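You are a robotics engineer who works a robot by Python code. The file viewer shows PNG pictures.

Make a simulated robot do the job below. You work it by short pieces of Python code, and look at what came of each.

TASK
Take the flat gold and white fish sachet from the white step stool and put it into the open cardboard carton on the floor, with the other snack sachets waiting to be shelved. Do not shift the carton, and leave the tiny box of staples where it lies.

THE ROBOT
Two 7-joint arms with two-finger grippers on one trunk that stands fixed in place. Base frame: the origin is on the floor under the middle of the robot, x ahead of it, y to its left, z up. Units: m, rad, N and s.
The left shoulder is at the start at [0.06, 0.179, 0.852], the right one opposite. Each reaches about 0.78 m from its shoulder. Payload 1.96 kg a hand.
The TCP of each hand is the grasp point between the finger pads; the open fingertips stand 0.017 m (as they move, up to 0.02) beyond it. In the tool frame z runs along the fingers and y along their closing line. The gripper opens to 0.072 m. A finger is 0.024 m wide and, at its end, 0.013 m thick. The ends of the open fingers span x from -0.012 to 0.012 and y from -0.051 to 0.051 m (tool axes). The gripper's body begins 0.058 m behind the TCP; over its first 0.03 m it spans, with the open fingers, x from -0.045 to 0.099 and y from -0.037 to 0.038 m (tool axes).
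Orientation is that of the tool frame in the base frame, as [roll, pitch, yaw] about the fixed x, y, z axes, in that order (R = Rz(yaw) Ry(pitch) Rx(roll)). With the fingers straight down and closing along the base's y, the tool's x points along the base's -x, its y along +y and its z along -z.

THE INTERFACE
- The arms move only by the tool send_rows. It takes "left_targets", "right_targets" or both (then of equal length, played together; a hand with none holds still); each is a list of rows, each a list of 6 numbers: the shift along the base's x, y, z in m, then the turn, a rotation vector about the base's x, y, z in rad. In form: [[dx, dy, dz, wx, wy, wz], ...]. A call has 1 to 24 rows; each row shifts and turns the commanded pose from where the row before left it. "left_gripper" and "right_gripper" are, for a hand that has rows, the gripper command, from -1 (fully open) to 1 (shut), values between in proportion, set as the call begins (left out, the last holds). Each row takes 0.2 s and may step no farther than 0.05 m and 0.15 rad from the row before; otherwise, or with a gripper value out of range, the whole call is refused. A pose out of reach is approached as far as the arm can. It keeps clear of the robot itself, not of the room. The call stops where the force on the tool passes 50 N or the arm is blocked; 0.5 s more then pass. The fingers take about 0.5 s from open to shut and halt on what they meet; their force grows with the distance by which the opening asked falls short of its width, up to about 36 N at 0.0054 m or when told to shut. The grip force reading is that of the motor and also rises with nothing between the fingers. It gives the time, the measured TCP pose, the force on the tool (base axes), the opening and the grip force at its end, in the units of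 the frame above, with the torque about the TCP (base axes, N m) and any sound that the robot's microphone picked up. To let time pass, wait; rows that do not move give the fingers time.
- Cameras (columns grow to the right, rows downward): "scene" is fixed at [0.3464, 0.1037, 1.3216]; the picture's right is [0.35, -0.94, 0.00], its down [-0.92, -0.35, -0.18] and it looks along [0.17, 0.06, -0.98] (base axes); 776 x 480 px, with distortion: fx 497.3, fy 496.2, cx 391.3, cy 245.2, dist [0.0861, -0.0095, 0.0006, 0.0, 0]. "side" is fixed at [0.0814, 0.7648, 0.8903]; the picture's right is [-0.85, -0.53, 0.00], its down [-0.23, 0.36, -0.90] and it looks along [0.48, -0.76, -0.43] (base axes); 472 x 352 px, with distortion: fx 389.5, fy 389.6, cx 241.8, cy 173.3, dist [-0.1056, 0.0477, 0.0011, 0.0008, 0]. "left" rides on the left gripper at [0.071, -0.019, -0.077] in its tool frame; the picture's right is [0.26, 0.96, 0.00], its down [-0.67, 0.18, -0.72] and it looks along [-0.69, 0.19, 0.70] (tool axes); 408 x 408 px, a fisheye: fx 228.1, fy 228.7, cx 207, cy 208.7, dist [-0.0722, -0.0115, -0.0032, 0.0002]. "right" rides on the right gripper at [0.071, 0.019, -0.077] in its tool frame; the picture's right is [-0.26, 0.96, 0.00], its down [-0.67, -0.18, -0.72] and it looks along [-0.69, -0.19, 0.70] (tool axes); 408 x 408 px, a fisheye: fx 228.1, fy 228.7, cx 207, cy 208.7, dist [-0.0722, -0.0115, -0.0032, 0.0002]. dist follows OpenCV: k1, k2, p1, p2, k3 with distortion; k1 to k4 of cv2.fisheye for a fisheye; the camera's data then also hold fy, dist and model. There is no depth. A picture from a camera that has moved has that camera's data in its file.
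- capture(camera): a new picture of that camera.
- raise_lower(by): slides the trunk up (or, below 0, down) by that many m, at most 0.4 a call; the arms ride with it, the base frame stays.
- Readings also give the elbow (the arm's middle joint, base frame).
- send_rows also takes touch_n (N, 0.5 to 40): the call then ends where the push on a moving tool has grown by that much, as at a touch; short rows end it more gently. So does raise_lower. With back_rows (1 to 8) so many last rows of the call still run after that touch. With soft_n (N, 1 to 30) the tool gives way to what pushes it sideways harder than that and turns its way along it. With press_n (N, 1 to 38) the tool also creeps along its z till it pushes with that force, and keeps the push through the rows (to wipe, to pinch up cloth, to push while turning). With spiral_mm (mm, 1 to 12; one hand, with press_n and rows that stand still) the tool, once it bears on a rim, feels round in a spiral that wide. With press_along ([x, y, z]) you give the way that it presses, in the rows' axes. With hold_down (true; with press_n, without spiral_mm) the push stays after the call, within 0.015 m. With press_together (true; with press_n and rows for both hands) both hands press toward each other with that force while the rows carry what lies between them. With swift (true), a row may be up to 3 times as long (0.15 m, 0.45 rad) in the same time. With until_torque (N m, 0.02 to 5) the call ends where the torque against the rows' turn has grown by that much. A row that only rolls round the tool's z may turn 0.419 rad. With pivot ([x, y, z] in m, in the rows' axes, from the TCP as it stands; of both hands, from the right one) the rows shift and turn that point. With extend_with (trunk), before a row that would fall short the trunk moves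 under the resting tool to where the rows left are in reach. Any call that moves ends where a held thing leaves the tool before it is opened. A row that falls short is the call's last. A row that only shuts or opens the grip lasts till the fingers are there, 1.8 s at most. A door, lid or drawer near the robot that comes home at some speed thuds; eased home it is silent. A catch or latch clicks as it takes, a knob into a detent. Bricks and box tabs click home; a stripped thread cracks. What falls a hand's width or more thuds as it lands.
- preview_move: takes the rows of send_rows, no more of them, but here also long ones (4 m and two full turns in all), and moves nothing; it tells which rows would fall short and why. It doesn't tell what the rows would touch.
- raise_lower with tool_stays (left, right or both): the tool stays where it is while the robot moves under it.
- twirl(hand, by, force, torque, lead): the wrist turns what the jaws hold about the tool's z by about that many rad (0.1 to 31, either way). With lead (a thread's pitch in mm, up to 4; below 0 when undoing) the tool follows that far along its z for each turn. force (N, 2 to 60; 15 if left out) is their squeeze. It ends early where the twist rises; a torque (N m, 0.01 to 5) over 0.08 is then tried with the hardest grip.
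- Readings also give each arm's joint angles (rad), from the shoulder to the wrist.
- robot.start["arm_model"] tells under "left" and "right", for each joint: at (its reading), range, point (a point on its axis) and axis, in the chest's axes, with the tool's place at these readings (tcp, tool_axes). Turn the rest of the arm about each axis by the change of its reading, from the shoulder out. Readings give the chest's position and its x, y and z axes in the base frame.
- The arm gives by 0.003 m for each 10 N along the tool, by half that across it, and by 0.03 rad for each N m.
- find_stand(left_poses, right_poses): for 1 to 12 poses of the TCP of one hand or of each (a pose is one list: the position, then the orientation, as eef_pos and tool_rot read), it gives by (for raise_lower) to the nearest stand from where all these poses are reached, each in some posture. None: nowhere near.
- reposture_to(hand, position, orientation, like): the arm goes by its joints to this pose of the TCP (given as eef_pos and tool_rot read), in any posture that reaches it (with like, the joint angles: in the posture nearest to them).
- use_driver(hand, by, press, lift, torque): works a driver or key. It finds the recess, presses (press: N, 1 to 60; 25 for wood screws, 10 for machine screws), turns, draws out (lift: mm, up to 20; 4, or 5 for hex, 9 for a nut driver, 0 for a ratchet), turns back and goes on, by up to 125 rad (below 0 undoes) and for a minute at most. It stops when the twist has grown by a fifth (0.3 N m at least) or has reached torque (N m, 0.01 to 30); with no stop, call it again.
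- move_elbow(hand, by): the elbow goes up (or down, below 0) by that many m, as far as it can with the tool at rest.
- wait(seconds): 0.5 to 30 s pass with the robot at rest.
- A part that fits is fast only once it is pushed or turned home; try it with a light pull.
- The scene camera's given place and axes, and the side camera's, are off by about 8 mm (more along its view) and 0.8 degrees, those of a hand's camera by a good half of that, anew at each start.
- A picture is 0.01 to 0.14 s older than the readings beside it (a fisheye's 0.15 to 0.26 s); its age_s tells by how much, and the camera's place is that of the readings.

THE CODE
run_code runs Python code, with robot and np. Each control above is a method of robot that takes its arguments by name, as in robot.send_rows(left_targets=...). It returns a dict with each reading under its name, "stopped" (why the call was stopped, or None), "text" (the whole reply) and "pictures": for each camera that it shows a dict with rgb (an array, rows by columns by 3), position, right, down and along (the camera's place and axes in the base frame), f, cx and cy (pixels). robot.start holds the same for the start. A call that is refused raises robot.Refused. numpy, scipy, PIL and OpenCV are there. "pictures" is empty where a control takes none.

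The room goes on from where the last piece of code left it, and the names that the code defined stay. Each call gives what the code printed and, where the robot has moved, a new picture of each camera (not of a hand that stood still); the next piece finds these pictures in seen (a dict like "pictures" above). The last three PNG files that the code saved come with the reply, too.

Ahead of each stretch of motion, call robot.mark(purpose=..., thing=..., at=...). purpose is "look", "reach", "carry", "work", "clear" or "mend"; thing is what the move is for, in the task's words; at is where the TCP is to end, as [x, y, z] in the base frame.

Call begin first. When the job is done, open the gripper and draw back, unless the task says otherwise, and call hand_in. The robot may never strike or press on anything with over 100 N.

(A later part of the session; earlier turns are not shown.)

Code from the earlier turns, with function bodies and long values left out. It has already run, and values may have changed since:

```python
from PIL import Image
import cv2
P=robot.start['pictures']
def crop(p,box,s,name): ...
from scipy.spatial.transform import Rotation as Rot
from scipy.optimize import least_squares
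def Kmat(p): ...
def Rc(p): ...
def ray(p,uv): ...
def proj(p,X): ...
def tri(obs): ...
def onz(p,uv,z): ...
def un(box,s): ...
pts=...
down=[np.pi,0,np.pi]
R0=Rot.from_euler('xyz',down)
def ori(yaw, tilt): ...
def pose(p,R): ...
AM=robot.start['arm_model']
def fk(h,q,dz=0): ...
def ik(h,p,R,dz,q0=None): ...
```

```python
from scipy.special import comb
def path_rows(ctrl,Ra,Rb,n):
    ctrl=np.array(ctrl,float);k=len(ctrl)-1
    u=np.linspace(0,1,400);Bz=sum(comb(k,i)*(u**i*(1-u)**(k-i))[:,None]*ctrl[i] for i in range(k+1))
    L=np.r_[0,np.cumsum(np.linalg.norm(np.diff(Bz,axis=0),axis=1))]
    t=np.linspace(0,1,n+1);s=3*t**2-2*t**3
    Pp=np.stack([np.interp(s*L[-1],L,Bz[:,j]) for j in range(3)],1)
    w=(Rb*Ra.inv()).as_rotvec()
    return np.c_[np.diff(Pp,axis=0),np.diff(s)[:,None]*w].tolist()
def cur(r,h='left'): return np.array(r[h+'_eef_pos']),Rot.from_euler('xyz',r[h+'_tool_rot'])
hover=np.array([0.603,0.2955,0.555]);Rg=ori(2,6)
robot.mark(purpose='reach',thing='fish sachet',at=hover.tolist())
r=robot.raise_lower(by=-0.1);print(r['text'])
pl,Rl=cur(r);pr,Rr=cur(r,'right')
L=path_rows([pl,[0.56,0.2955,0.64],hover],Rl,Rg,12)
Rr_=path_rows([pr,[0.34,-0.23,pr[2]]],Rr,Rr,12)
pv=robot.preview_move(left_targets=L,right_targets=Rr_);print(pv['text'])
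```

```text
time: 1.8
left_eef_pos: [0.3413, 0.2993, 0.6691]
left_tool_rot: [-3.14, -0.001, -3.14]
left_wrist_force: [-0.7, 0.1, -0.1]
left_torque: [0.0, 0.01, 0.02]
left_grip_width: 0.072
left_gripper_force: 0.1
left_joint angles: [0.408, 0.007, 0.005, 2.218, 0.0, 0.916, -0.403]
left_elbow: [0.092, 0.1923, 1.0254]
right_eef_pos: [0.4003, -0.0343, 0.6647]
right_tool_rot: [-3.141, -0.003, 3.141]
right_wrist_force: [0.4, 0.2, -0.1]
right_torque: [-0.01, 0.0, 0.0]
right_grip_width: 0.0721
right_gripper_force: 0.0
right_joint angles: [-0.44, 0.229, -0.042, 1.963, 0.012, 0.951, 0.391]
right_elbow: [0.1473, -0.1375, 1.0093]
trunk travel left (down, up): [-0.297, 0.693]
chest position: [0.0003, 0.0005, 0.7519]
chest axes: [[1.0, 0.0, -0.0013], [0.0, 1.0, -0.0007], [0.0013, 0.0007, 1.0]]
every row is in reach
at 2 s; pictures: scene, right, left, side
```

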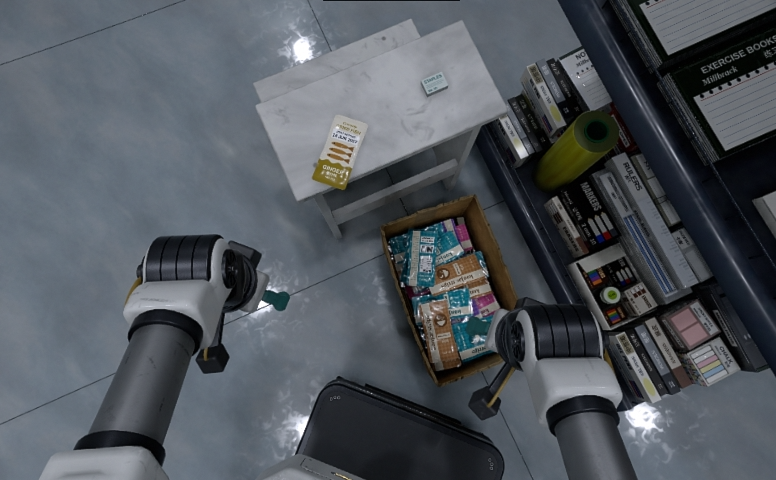

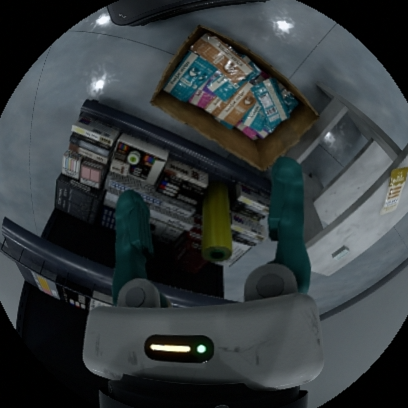

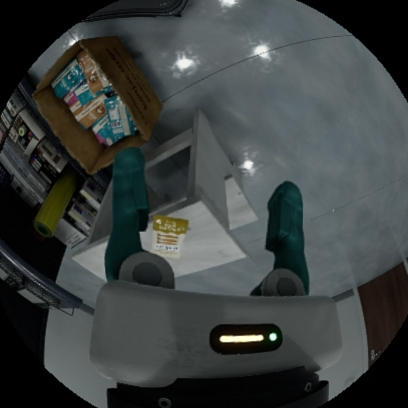

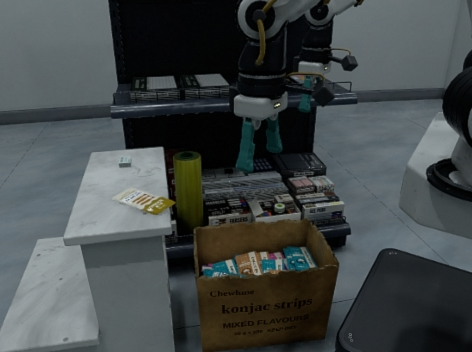

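```python
P1=dict(seen)
r=robot.send_rows(left_targets=L,right_targets=Rr_,left_gripper=-1);print(r['text'])
P2={c:robot.capture(camera=c)['pictures'][c] for c in ('left','side','scene')}
crop(P2['left'],(84,60,334,310),4,'a.png')
crop(P2['side'],(70,120,200,250),8,'b.png')
```

```text
time: 5.4
left_eef_pos: [0.6018, 0.2944, 0.5573]
left_tool_rot: [-3.141, 0.105, -3.106]
left_wrist_force: [0.2, 0.0, -0.3]
left_torque: [-0.04, -0.01, -0.01]
left_grip_width: 0.072
left_gripper_force: 0.0
left_joint angles: [0.241, 0.995, 0.04, 1.098, -0.017, 0.944, -0.176]
left_elbow: [0.2988, 0.2335, 0.8698]
right_eef_pos: [0.3401, -0.2302, 0.6661]
right_tool_rot: [-3.141, -0.003, 3.141]
right_wrist_force: [-0.5, -0.5, -0.3]
right_torque: [0.04, -0.04, -0.02]
right_grip_width: 0.0721
right_gripper_force: 0.1
right_joint angles: [-0.12, -0.066, -0.298, 2.309, -0.026, 0.895, -0.162]
right_elbow: [0.0774, -0.1884, 1.0237]
left joints allow a turn about the tool's z of: [2.967, -3.316]
right joints allow a turn about the tool's z of: [3.142, -2.793]
trunk travel left (down, up): [-0.297, 0.693]
chest position: [0.0008, 0.0002, 0.7519]
chest axes: [[1.0, 0.0, -0.0018], [0.0, 1.0, -0.0002], [0.0018, 0.0002, 1.0]]
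at 5 s; pictures: scene, right, left, side, a.png, b.png
```

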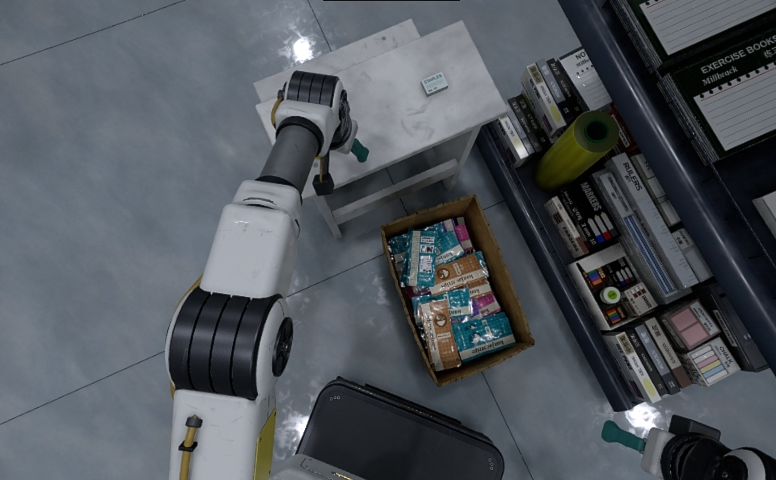

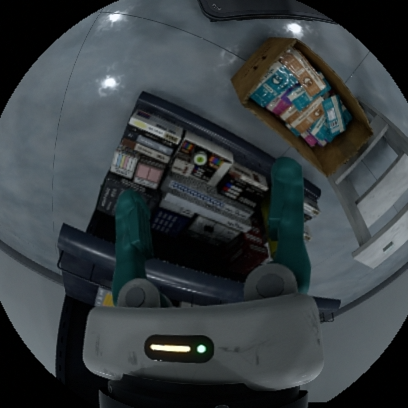

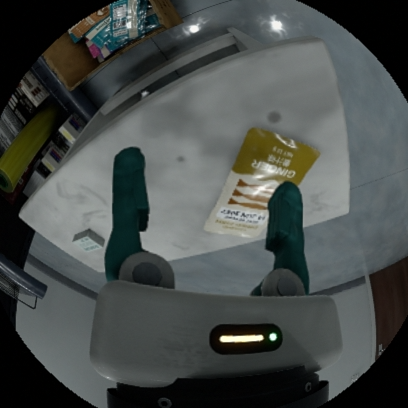

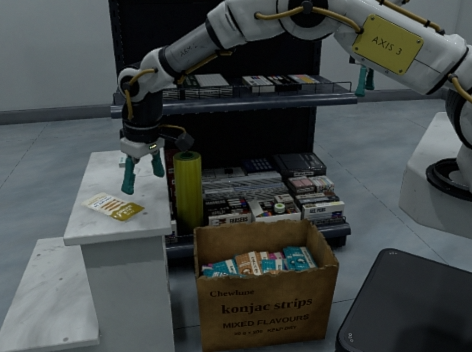

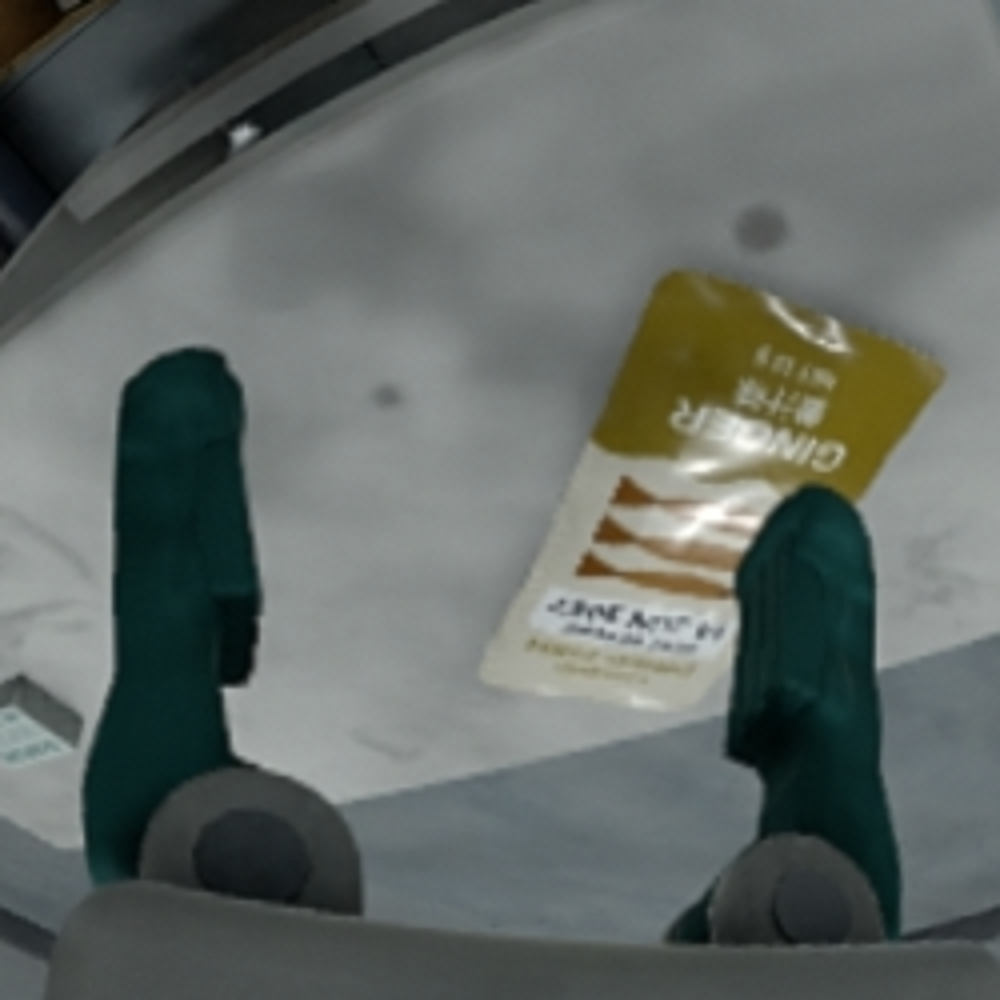

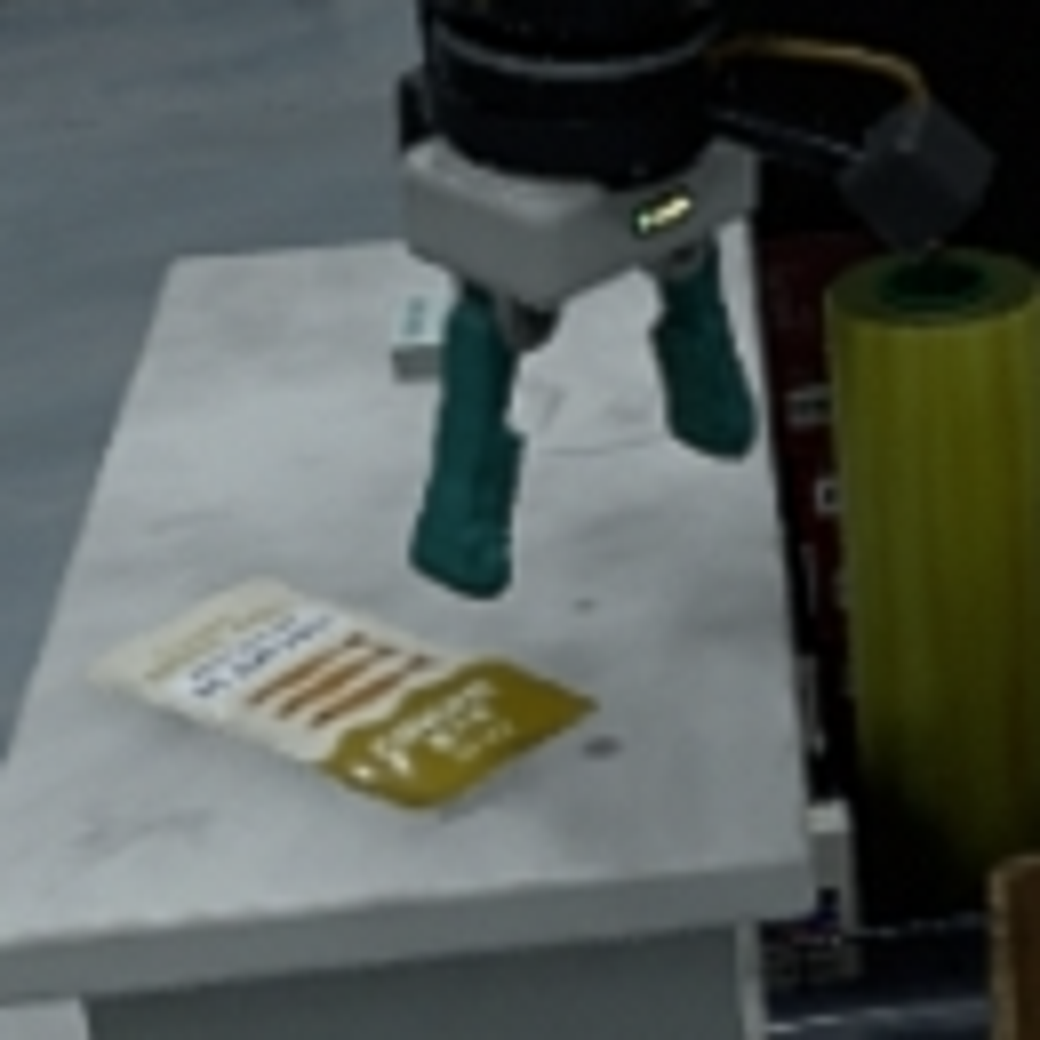

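```python
E=un((84,60),4);F=un((70,120),8)
o={'nearR':(E(668,264),F(602,704)),'nearL':(E(950,362),F(415,814)),'farR':(E(474,685),F(255,573)),'spot':(E(761,228),F(600,746)),'spot2':(E(387,396),F(585,604))}
for k,(a,b) in o.items():
    print(k,tri([(P2['left'],a),(P2['side'],b)]),onz(P2['left'],a,0.504),onz(P2['side'],b,0.5065))
print('farL',onz(P2['left'],E(692,710),0.504),onz(P2['side'],F(78,672),0.5065))
print('stool corner',tri([(P2['left'],(322,38)),(P['left'],pts['t_nearL']['left']),(P['side'],pts['t_nearL']['side'])]))
def ortho(p,z,x0,x1,y0,y1,res=0.00025,grid=0.02):
    xs=np.arange(x1,x0,-res);ys=np.arange(y1,y0,-res)
    X,Y=np.meshgrid(xs,ys,indexing='ij')
    uv=proj(p,np.c_[X.ravel(),Y.ravel(),np.full(X.size,z)]).reshape(X.shape+(2,)).astype(np.float32)
    im=cv2.remap(np.ascontiguousarray(p['rgb']),uv[...,0],uv[...,1],cv2.INTER_CUBIC)
    for x in np.arange(np.ceil(x0/grid)*grid,x1,grid):
        i=int(round((x1-x)/res));cv2.line(im,(0,i),(im.shape[1],i),(255,0,0),1);cv2.putText(im,'%.2f'%x,(2,i-3),0,0.5,(255,255,0),1)
    for y in np.arange(np.ceil(y0/grid)*grid,y1,grid):
        j=int(round((y1-y)/res));cv2.line(im,(j,0),(j,im.shape[0]),(255,0,0),1);cv2.putText(im,'%.2f'%y,(j+2,14),0,0.5,(255,255,0),1)
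    return im
P3={c:robot.capture(camera=c)['pictures'][c] for c in ('left','side')}
Image.fromarray(np.hstack([ortho(P3['left'],0.504,0.53,0.74,0.25,0.43),ortho(P3['side'],0.5065,0.53,0.74,0.25,0.43)])).save('a.png')
print(np.abs(cv2.blur(P3['left']['rgb'].astype(np.float32)-P2['left']['rgb'],(5,5))).max())
```

```text
nearR (array([0.585, 0.315, 0.506]), [0.0018, 0.0018]) [0.584 0.315 0.504] [0.587 0.315 0.506]
nearL (array([0.585, 0.374, 0.504]), [0.004, 0.004]) [0.581 0.371 0.504] [0.588 0.375 0.506]
farR (array([0.707, 0.32 , 0.507]), [0.0034, 0.0034]) [0.706 0.32  0.504] [0.715 0.316 0.506]
spot (array([0.574, 0.327, 0.504]), [0.0018, 0.0018]) [0.573 0.326 0.504] [0.574 0.33  0.506]
spot2 (array([0.625, 0.281, 0.506]), [0.002, 0.002]) [0.624 0.281 0.504] [0.628 0.281 0.506]
farL [0.699 0.376 0.504] [0.71  0.376 0.506]
stool corner (array([0.505, 0.332, 0.498]), [0.0016, 0.0039, 0.0028])
9.4
at 5 s; pictures: a.png
```

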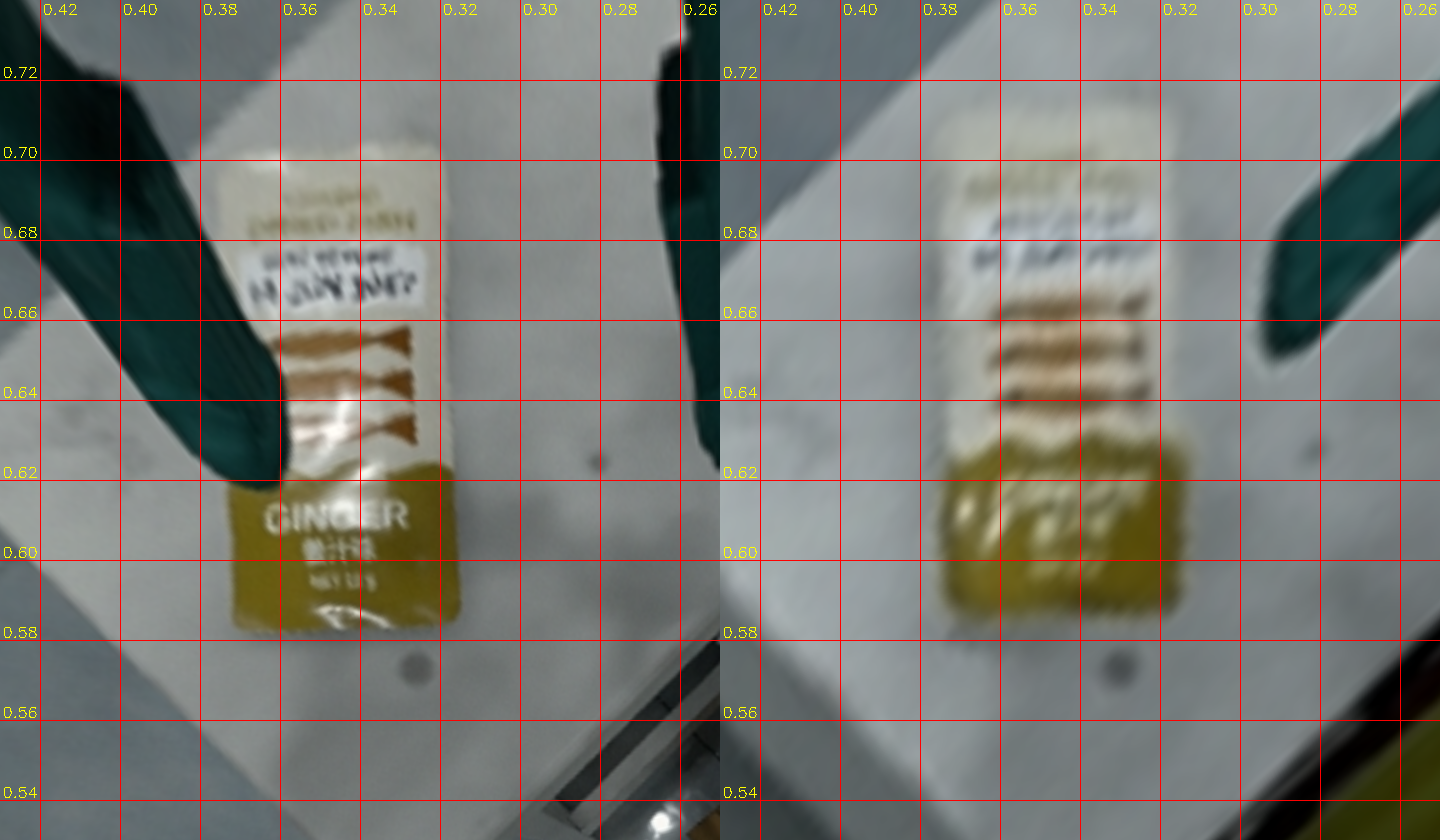

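```python
q0=np.array(r['left_joint angles'])
for dz in (-0.08,-0.1,-0.12):
    for t in (10,12,14,16,18):
        print(dz,t)
        for p,y in (([0.632,0.3455,0.519],2),([0.64,0.3455,0.519],2),([0.635,0.3455,0.55],2)):
            q,e=ik('left',np.array(p),ori(y,t),dz,q0);print('   ',q,round(e,4))
pl,Rl=cur(r)
for t in (10,12,14,16):
    rows=[list(np.array([0.634,0.3455,0.545])-pl)+list((ori(2,t)*Rl.inv()).as_rotvec()),[0,0,-0.03,0,0,0]]
    print(t,robot.preview_move(left_targets=rows)['text'])
```

```text
-0.08 10
    [ 0.319  1.292  0.054  0.747 -0.006  0.935 -0.27 ] 0.0
    [ 0.311  1.328  0.049  0.68  -0.001  0.96  -0.267] 0.0027
    [ 0.316  1.215  0.05   0.792 -0.001  0.96  -0.267] 0.0032
-0.08 12
    [ 0.327  1.255  0.062  0.823 -0.002  0.863 -0.278] 0.0
    [ 0.319  1.306  0.06   0.725 -0.002  0.91  -0.273] 0.0
    [ 0.325  1.199  0.061  0.825 -0.     0.918 -0.273] 0.0
-0.08 14
    [ 0.336  1.224  0.071  0.89   0.002  0.795 -0.286] 0.0
    [ 0.328  1.268  0.069  0.803  0.002  0.837 -0.281] 0.0
    [ 0.334  1.166  0.069  0.893  0.005  0.85  -0.281] 0.0
-0.08 16
    [ 0.346  1.196  0.081  0.95   0.006  0.73  -0.296] 0.0
    [ 0.338  1.237  0.078  0.871  0.006  0.768 -0.291] 0.0
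    [ 0.343  1.137  0.079  0.953  0.009  0.785 -0.29 ] 0.0
-0.08 18
    [ 0.358  1.172  0.093  1.004  0.009  0.668 -0.306] 0.0
    [ 0.348  1.209  0.09   0.931  0.01   0.702 -0.301] 0.0
    [ 0.354  1.112  0.09   1.009  0.013  0.722 -0.3  ] 0.0
-0.1 10
    [ 0.319  1.243  0.054  0.774 -0.005  0.958 -0.268] 0.0
    [ 0.312  1.262  0.049  0.741 -0.001  0.96  -0.266] 0.0047
    [ 0.318  1.153  0.051  0.845 -0.001  0.96  -0.266] 0.0065
-0.1 12
    [ 0.327  1.206  0.062  0.848 -0.001  0.887 -0.276] 0.0
    [ 0.32   1.256  0.06   0.754 -0.001  0.931 -0.271] 0.0
    [ 0.325  1.157  0.06   0.837  0.001  0.948 -0.272] 0.0
-0.1 14
    [ 0.337  1.175  0.07   0.913  0.004  0.821 -0.284] 0.0
    [ 0.329  1.219  0.068  0.829  0.003  0.86  -0.279] 0.0
    [ 0.334  1.124  0.068  0.904  0.006  0.881 -0.28 ] 0.0
-0.1 16
    [ 0.347  1.148  0.08   0.972  0.008  0.756 -0.294] 0.0
    [ 0.338  1.188  0.078  0.895  0.008  0.792 -0.288] 0.0
    [ 0.343  1.095  0.078  0.965  0.011  0.816 -0.288] 0.0
-0.1 18
    [ 0.358  1.124  0.092  1.025  0.012  0.694 -0.304] 0.0
    [ 0.349  1.161  0.088  0.955  0.012  0.727 -0.298] 0.0
    [ 0.354  1.069  0.088  1.02   0.016  0.753 -0.298] 0.0
-0.12 10
    [ 0.319  1.18   0.051  0.828 -0.001  0.96  -0.268] 0.0028
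    [ 0.314  1.198  0.05   0.798 -0.001  0.96  -0.264] 0.0075
    [ 0.319  1.093  0.052  0.894 -0.     0.96  -0.264] 0.0104
-0.12 12
    [ 0.328  1.162  0.061  0.864  0.001  0.916 -0.274] 0.0
    [ 0.32   1.21   0.06   0.773 -0.     0.958 -0.27 ] 0.0
    [ 0.327  1.104  0.062  0.871 -0.     0.96  -0.269] 0.0025
-0.12 14
    [ 0.337  1.131  0.07   0.928  0.006  0.85  -0.283] 0.0
    [ 0.329  1.174  0.068  0.847  0.005  0.888 -0.278] 0.0
    [ 0.333  1.086  0.067  0.908  0.008  0.915 -0.278] 0.0
-0.12 16
    [ 0.346  1.103  0.079  0.987  0.01   0.786 -0.292] 0.0
    [ 0.338  1.143  0.077  0.912  0.01   0.821 -0.286] 0.0
    [ 0.343  1.056  0.076  0.969  0.013  0.85  -0.286] 0.0
-0.12 18
    [ 0.357  1.079  0.09   1.04   0.015  0.724 -0.301] 0.0
    [ 0.348  1.116  0.087  0.97   0.014  0.756 -0.296] 0.0
    [ 0.353  1.03   0.086  1.025  0.019  0.788 -0.296] 0.0
10 left hand would fall short: row 1 (row 1: joint 6 at its end (1 is at the shoulder); short by 0.026 m and 0.017 rad; another posture of the arm reaches the last pose; with extend_with the robot looks for a place from which the rows are in reach)
12 every row is in reach
14 every row is in reach
16 every row is in reach
at 5 s; pictures: scene, side
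```

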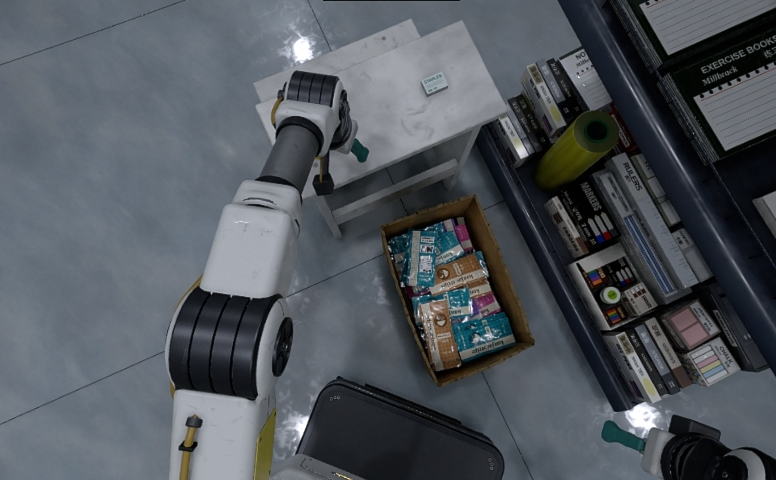

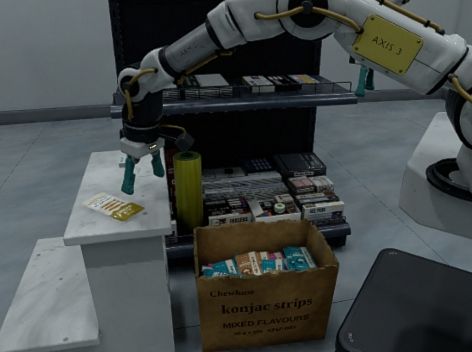

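```python
Rg=ori(2,12.3)
tgt=np.array([0.636,0.3455,0.537])
robot.mark(purpose='reach',thing='fish sachet',at=[0.636,0.3455,0.519])
L=path_rows([pl,[0.628,0.343,0.556],tgt],Rl,Rg,6)
print(robot.preview_move(left_targets=L)['text'])
r=robot.send_rows(left_targets=L);print(r['text'])
P4={c:robot.capture(camera=c)['pictures'][c] for c in ('side','left')}
crop(P4['left'],(84,60,334,310),4,'a.png')
crop(P4['side'],(55,120,185,250),8,'b.png')
Image.fromarray(ortho(P4['left'],0.504,0.55,0.74,0.27,0.43)).save('c.png')
```

```text
every row is in reach
time: 6.9
left_eef_pos: [0.6381, 0.3456, 0.5357]
left_tool_rot: [3.14, 0.215, -3.109]
left_wrist_force: [0.4, -0.4, -0.7]
left_torque: [-0.04, 0.04, 0.03]
left_grip_width: 0.072
left_gripper_force: 0.0
left_joint angles: [0.326, 1.182, 0.061, 0.829, 0.003, 0.925, -0.278]
left_elbow: [0.3121, 0.2603, 0.8218]
right_eef_pos: [0.3402, -0.23, 0.6661]
right_tool_rot: [-3.141, -0.003, 3.141]
right_wrist_force: [1.1, -0.3, -0.8]
right_torque: [0.01, -0.01, 0.02]
right_grip_width: 0.0721
right_gripper_force: 0.0
right_joint angles: [-0.12, -0.066, -0.298, 2.309, -0.026, 0.895, -0.162]
right_elbow: [0.0774, -0.1884, 1.0237]
left joints allow a turn about the tool's z of: [2.793, -3.491]
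trunk travel left (down, up): [-0.297, 0.693]
chest position: [0.0023, 0.0005, 0.7522]
chest axes: [[1.0, 0.0, -0.002], [0.0, 1.0, -0.0004], [0.002, 0.0004, 1.0]]
at 7 s; pictures: scene, left, side, a.png, b.png, c.png
```

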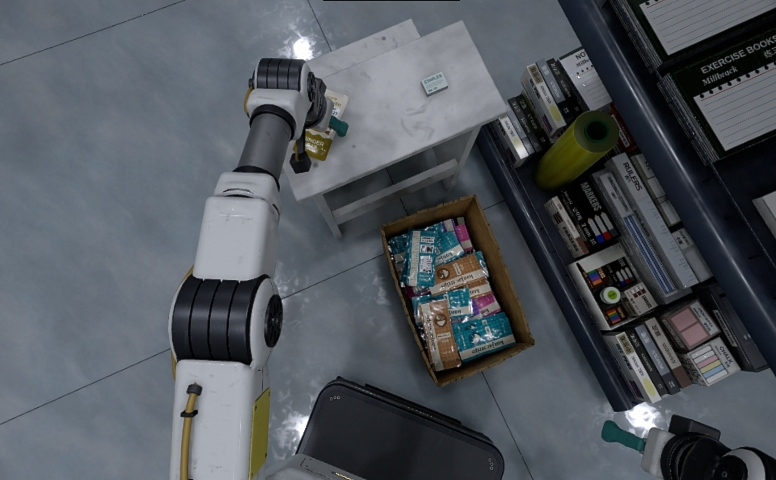

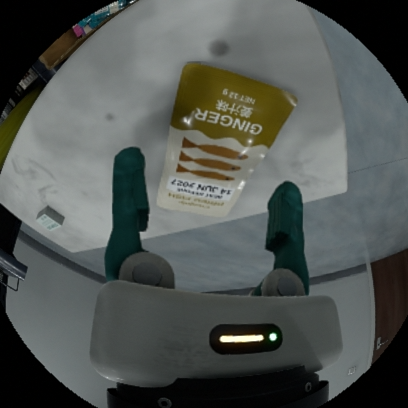

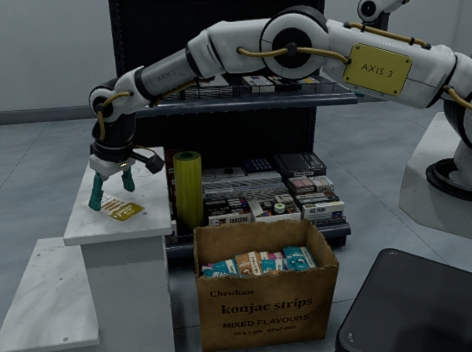

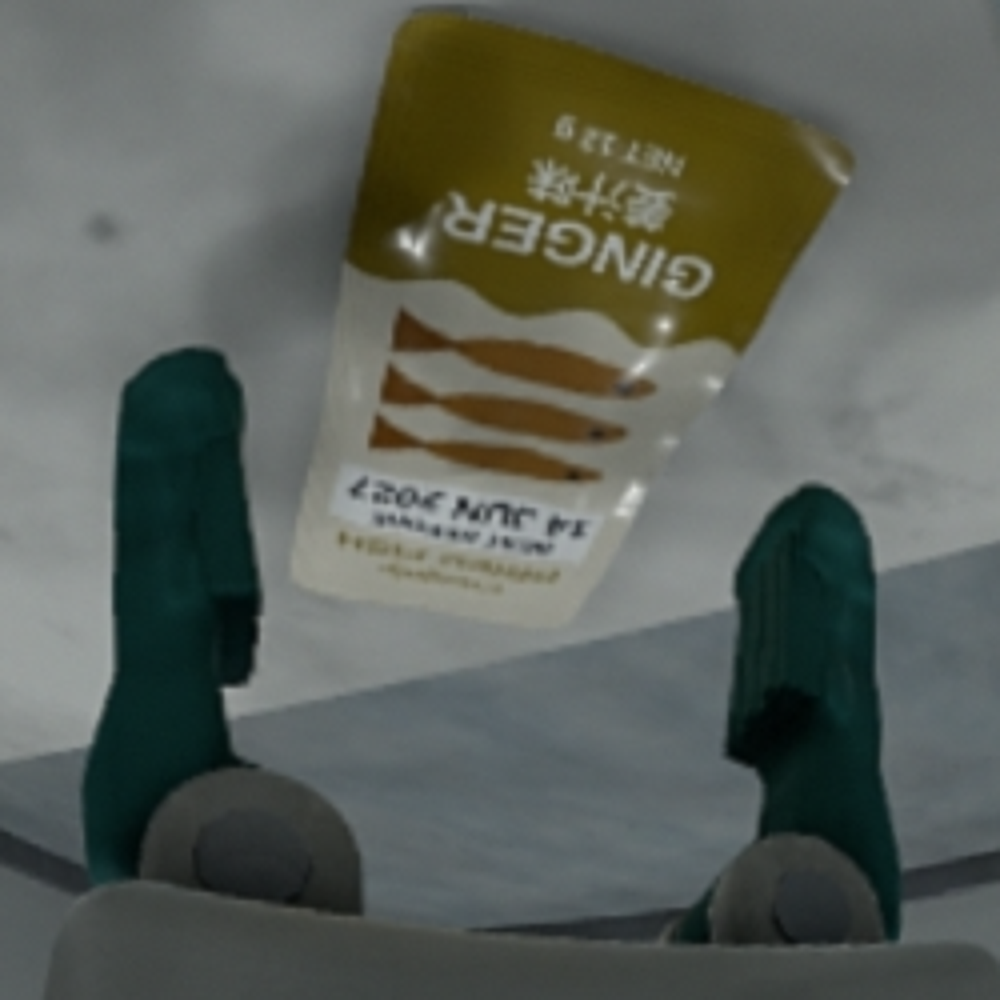

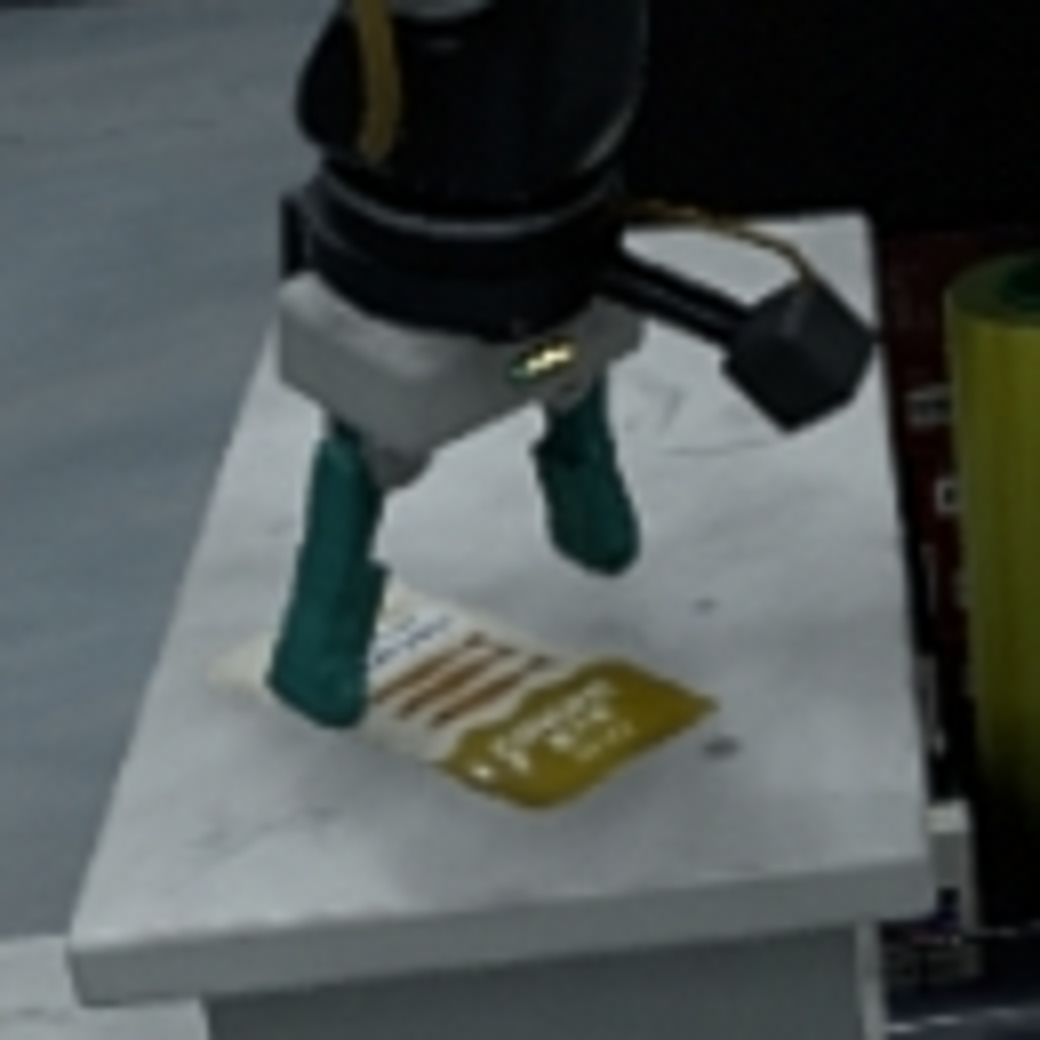

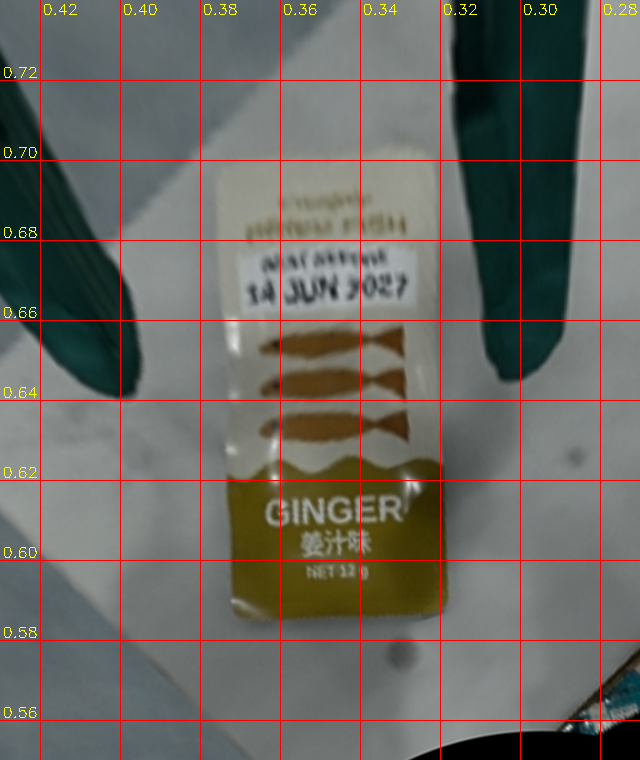

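```python
rows=[[0,0,-0.004,0,0,0]]*3+[[0,0,-0.002,0,0,0]]+[[0,0,-0.0012,0,0,0]]*11
r=robot.send_rows(left_targets=rows,touch_n=3);print(r['text'])
P5={c:robot.capture(camera=c)['pictures'][c] for c in ('side','left')}
crop(P5['left'],(84,40,334,290),4,'a.png')
crop(P5['side'],(55,120,185,250),8,'b.png')
```

```text
time: 9.1
left_eef_pos: [0.6373, 0.3462, 0.5181]
left_tool_rot: [-3.141, 0.215, -3.108]
left_wrist_force: [-0.1, 0.0, 0.8]
left_torque: [0.0, 0.01, 0.01]
left_grip_width: 0.072
left_gripper_force: 0.0
left_joint angles: [0.326, 1.22, 0.061, 0.817, 0.002, 0.897, -0.279]
left_elbow: [0.3139, 0.2624, 0.8143]
right_eef_pos: [0.3402, -0.2301, 0.666]
right_tool_rot: [-3.141, -0.003, 3.141]
right_wrist_force: [0.2, -1.1, 0.8]
right_torque: [-0.02, -0.02, -0.03]
right_grip_width: 0.0721
right_gripper_force: 0.1
right_joint angles: [-0.12, -0.065, -0.298, 2.309, -0.026, 0.895, -0.162]
right_elbow: [0.0774, -0.1884, 1.0237]
left joints allow a turn about the tool's z of: [2.967, -3.491]
trunk travel left (down, up): [-0.298, 0.692]
chest position: [0.0022, 0.0005, 0.7521]
chest axes: [[1.0, 0.0, -0.0019], [0.0, 1.0, -0.0004], [0.0019, 0.0004, 1.0]]
stopped in row 9 (left hand): the force on the tool changed by as much as was asked; the commanded pose now lies on the row's line, as far along as the tool got
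at 9 s; pictures: scene, left, side, a.png, b.png
```

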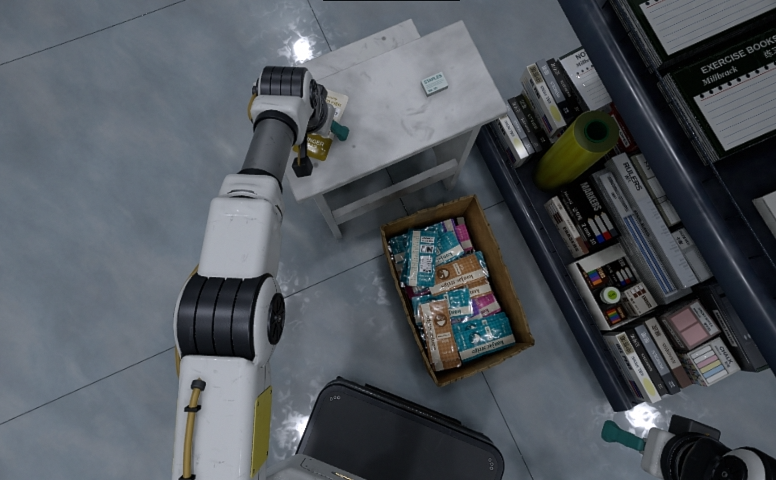

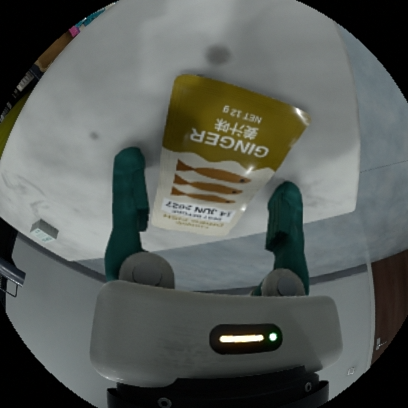

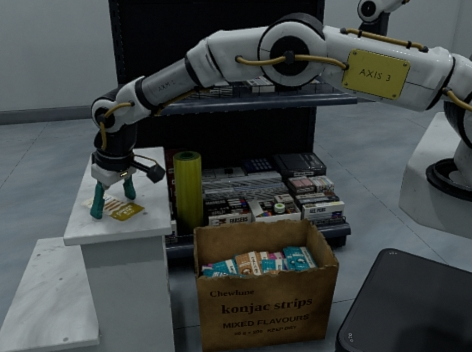

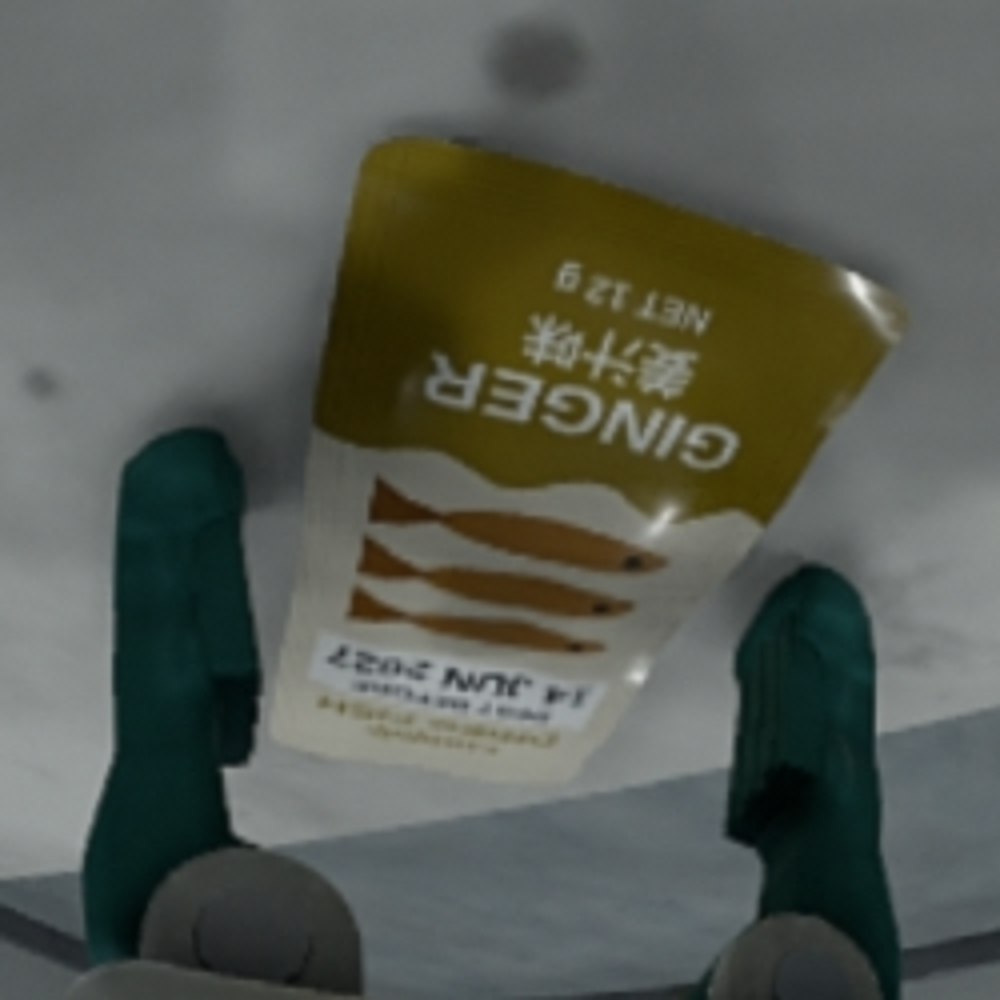

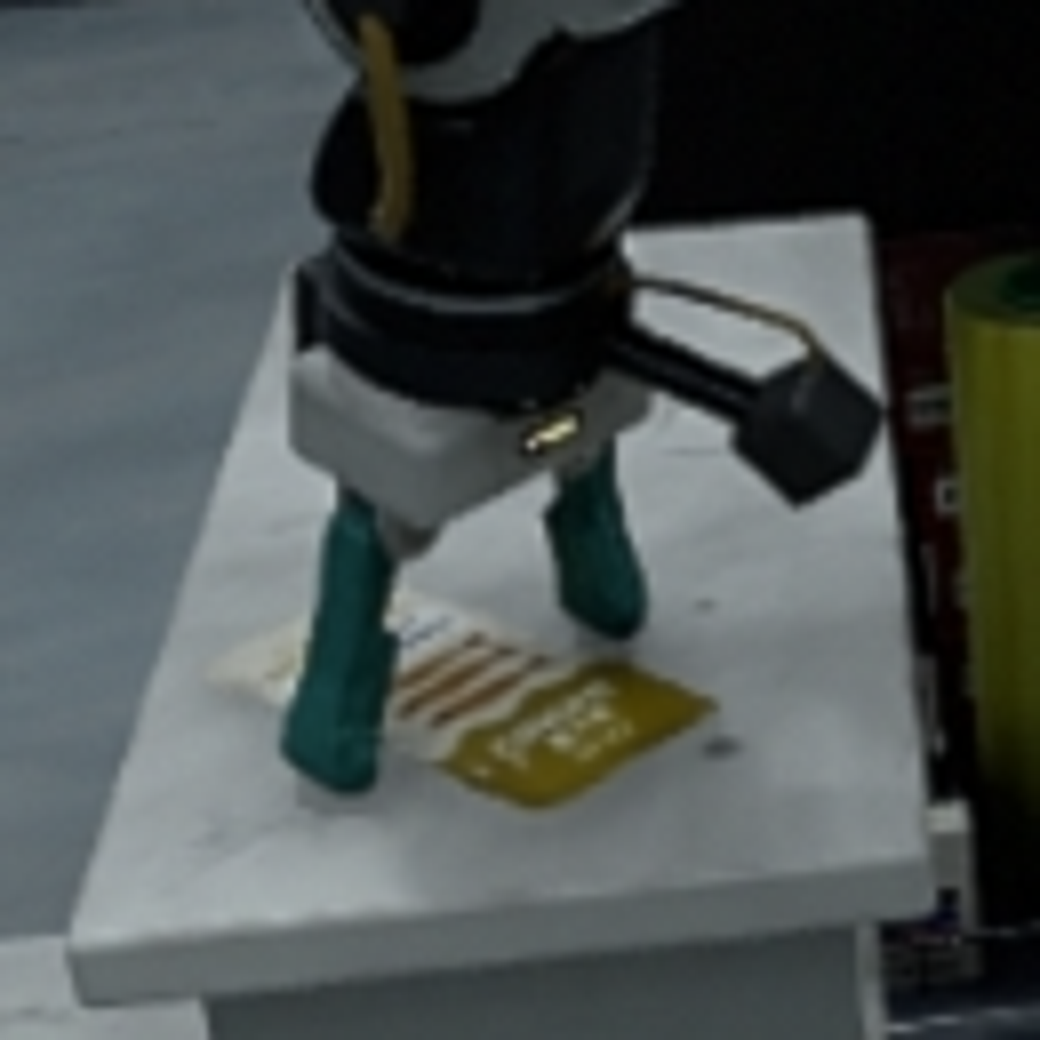

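```python
g=lambda w:1-2*w/0.072
r=robot.send_rows(left_targets=[[0,0,0,0,0,0],[0,0,0.0003,0,0,0],[0]*6,[0]*6],left_gripper=g(0.051));print(r['text'])
P6={c:robot.capture(camera=c)['pictures'][c] for c in ('side','left')}
crop(P6['left'],(84,40,334,290),4,'a.png')
crop(P6['side'],(55,120,185,250),8,'b.png')
```

```text
time: 14.9
left_eef_pos: [0.6359, 0.3456, 0.5197]
left_tool_rot: [3.141, 0.212, -3.109]
left_wrist_force: [-1.6, 0.0, 4.5]
left_mean force: [-1.61, -0.55, 5.1]
left_torque: [0.01, 0.05, 0.0]
left_grip_width: 0.0514
left_gripper_force: 0.2
left_joint angles: [0.326, 1.22, 0.059, 0.812, 0.002, 0.904, -0.279]
left_elbow: [0.3104, 0.259, 0.8146]
right_eef_pos: [0.34, -0.2302, 0.6661]
right_tool_rot: [-3.141, -0.003, 3.141]
right_wrist_force: [-0.4, -0.5, -0.2]
right_mean force: [-0.36, -0.39, 0.12]
right_torque: [0.01, -0.02, -0.04]
right_grip_width: 0.0721
right_gripper_force: 0.0
right_joint angles: [-0.12, -0.065, -0.298, 2.309, -0.026, 0.895, -0.162]
right_elbow: [0.0773, -0.1887, 1.0232]
left joints allow a turn about the tool's z of: [2.967, -3.491]
trunk travel left (down, up): [-0.298, 0.692]
chest position: [0.0018, 0.0003, 0.7522]
chest axes: [[1.0, 0.0, -0.0013], [0.0, 1.0, -0.0001], [0.0013, 0.0001, 1.0]]
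at 15 s; pictures: scene, left, side, a.png, b.png
```

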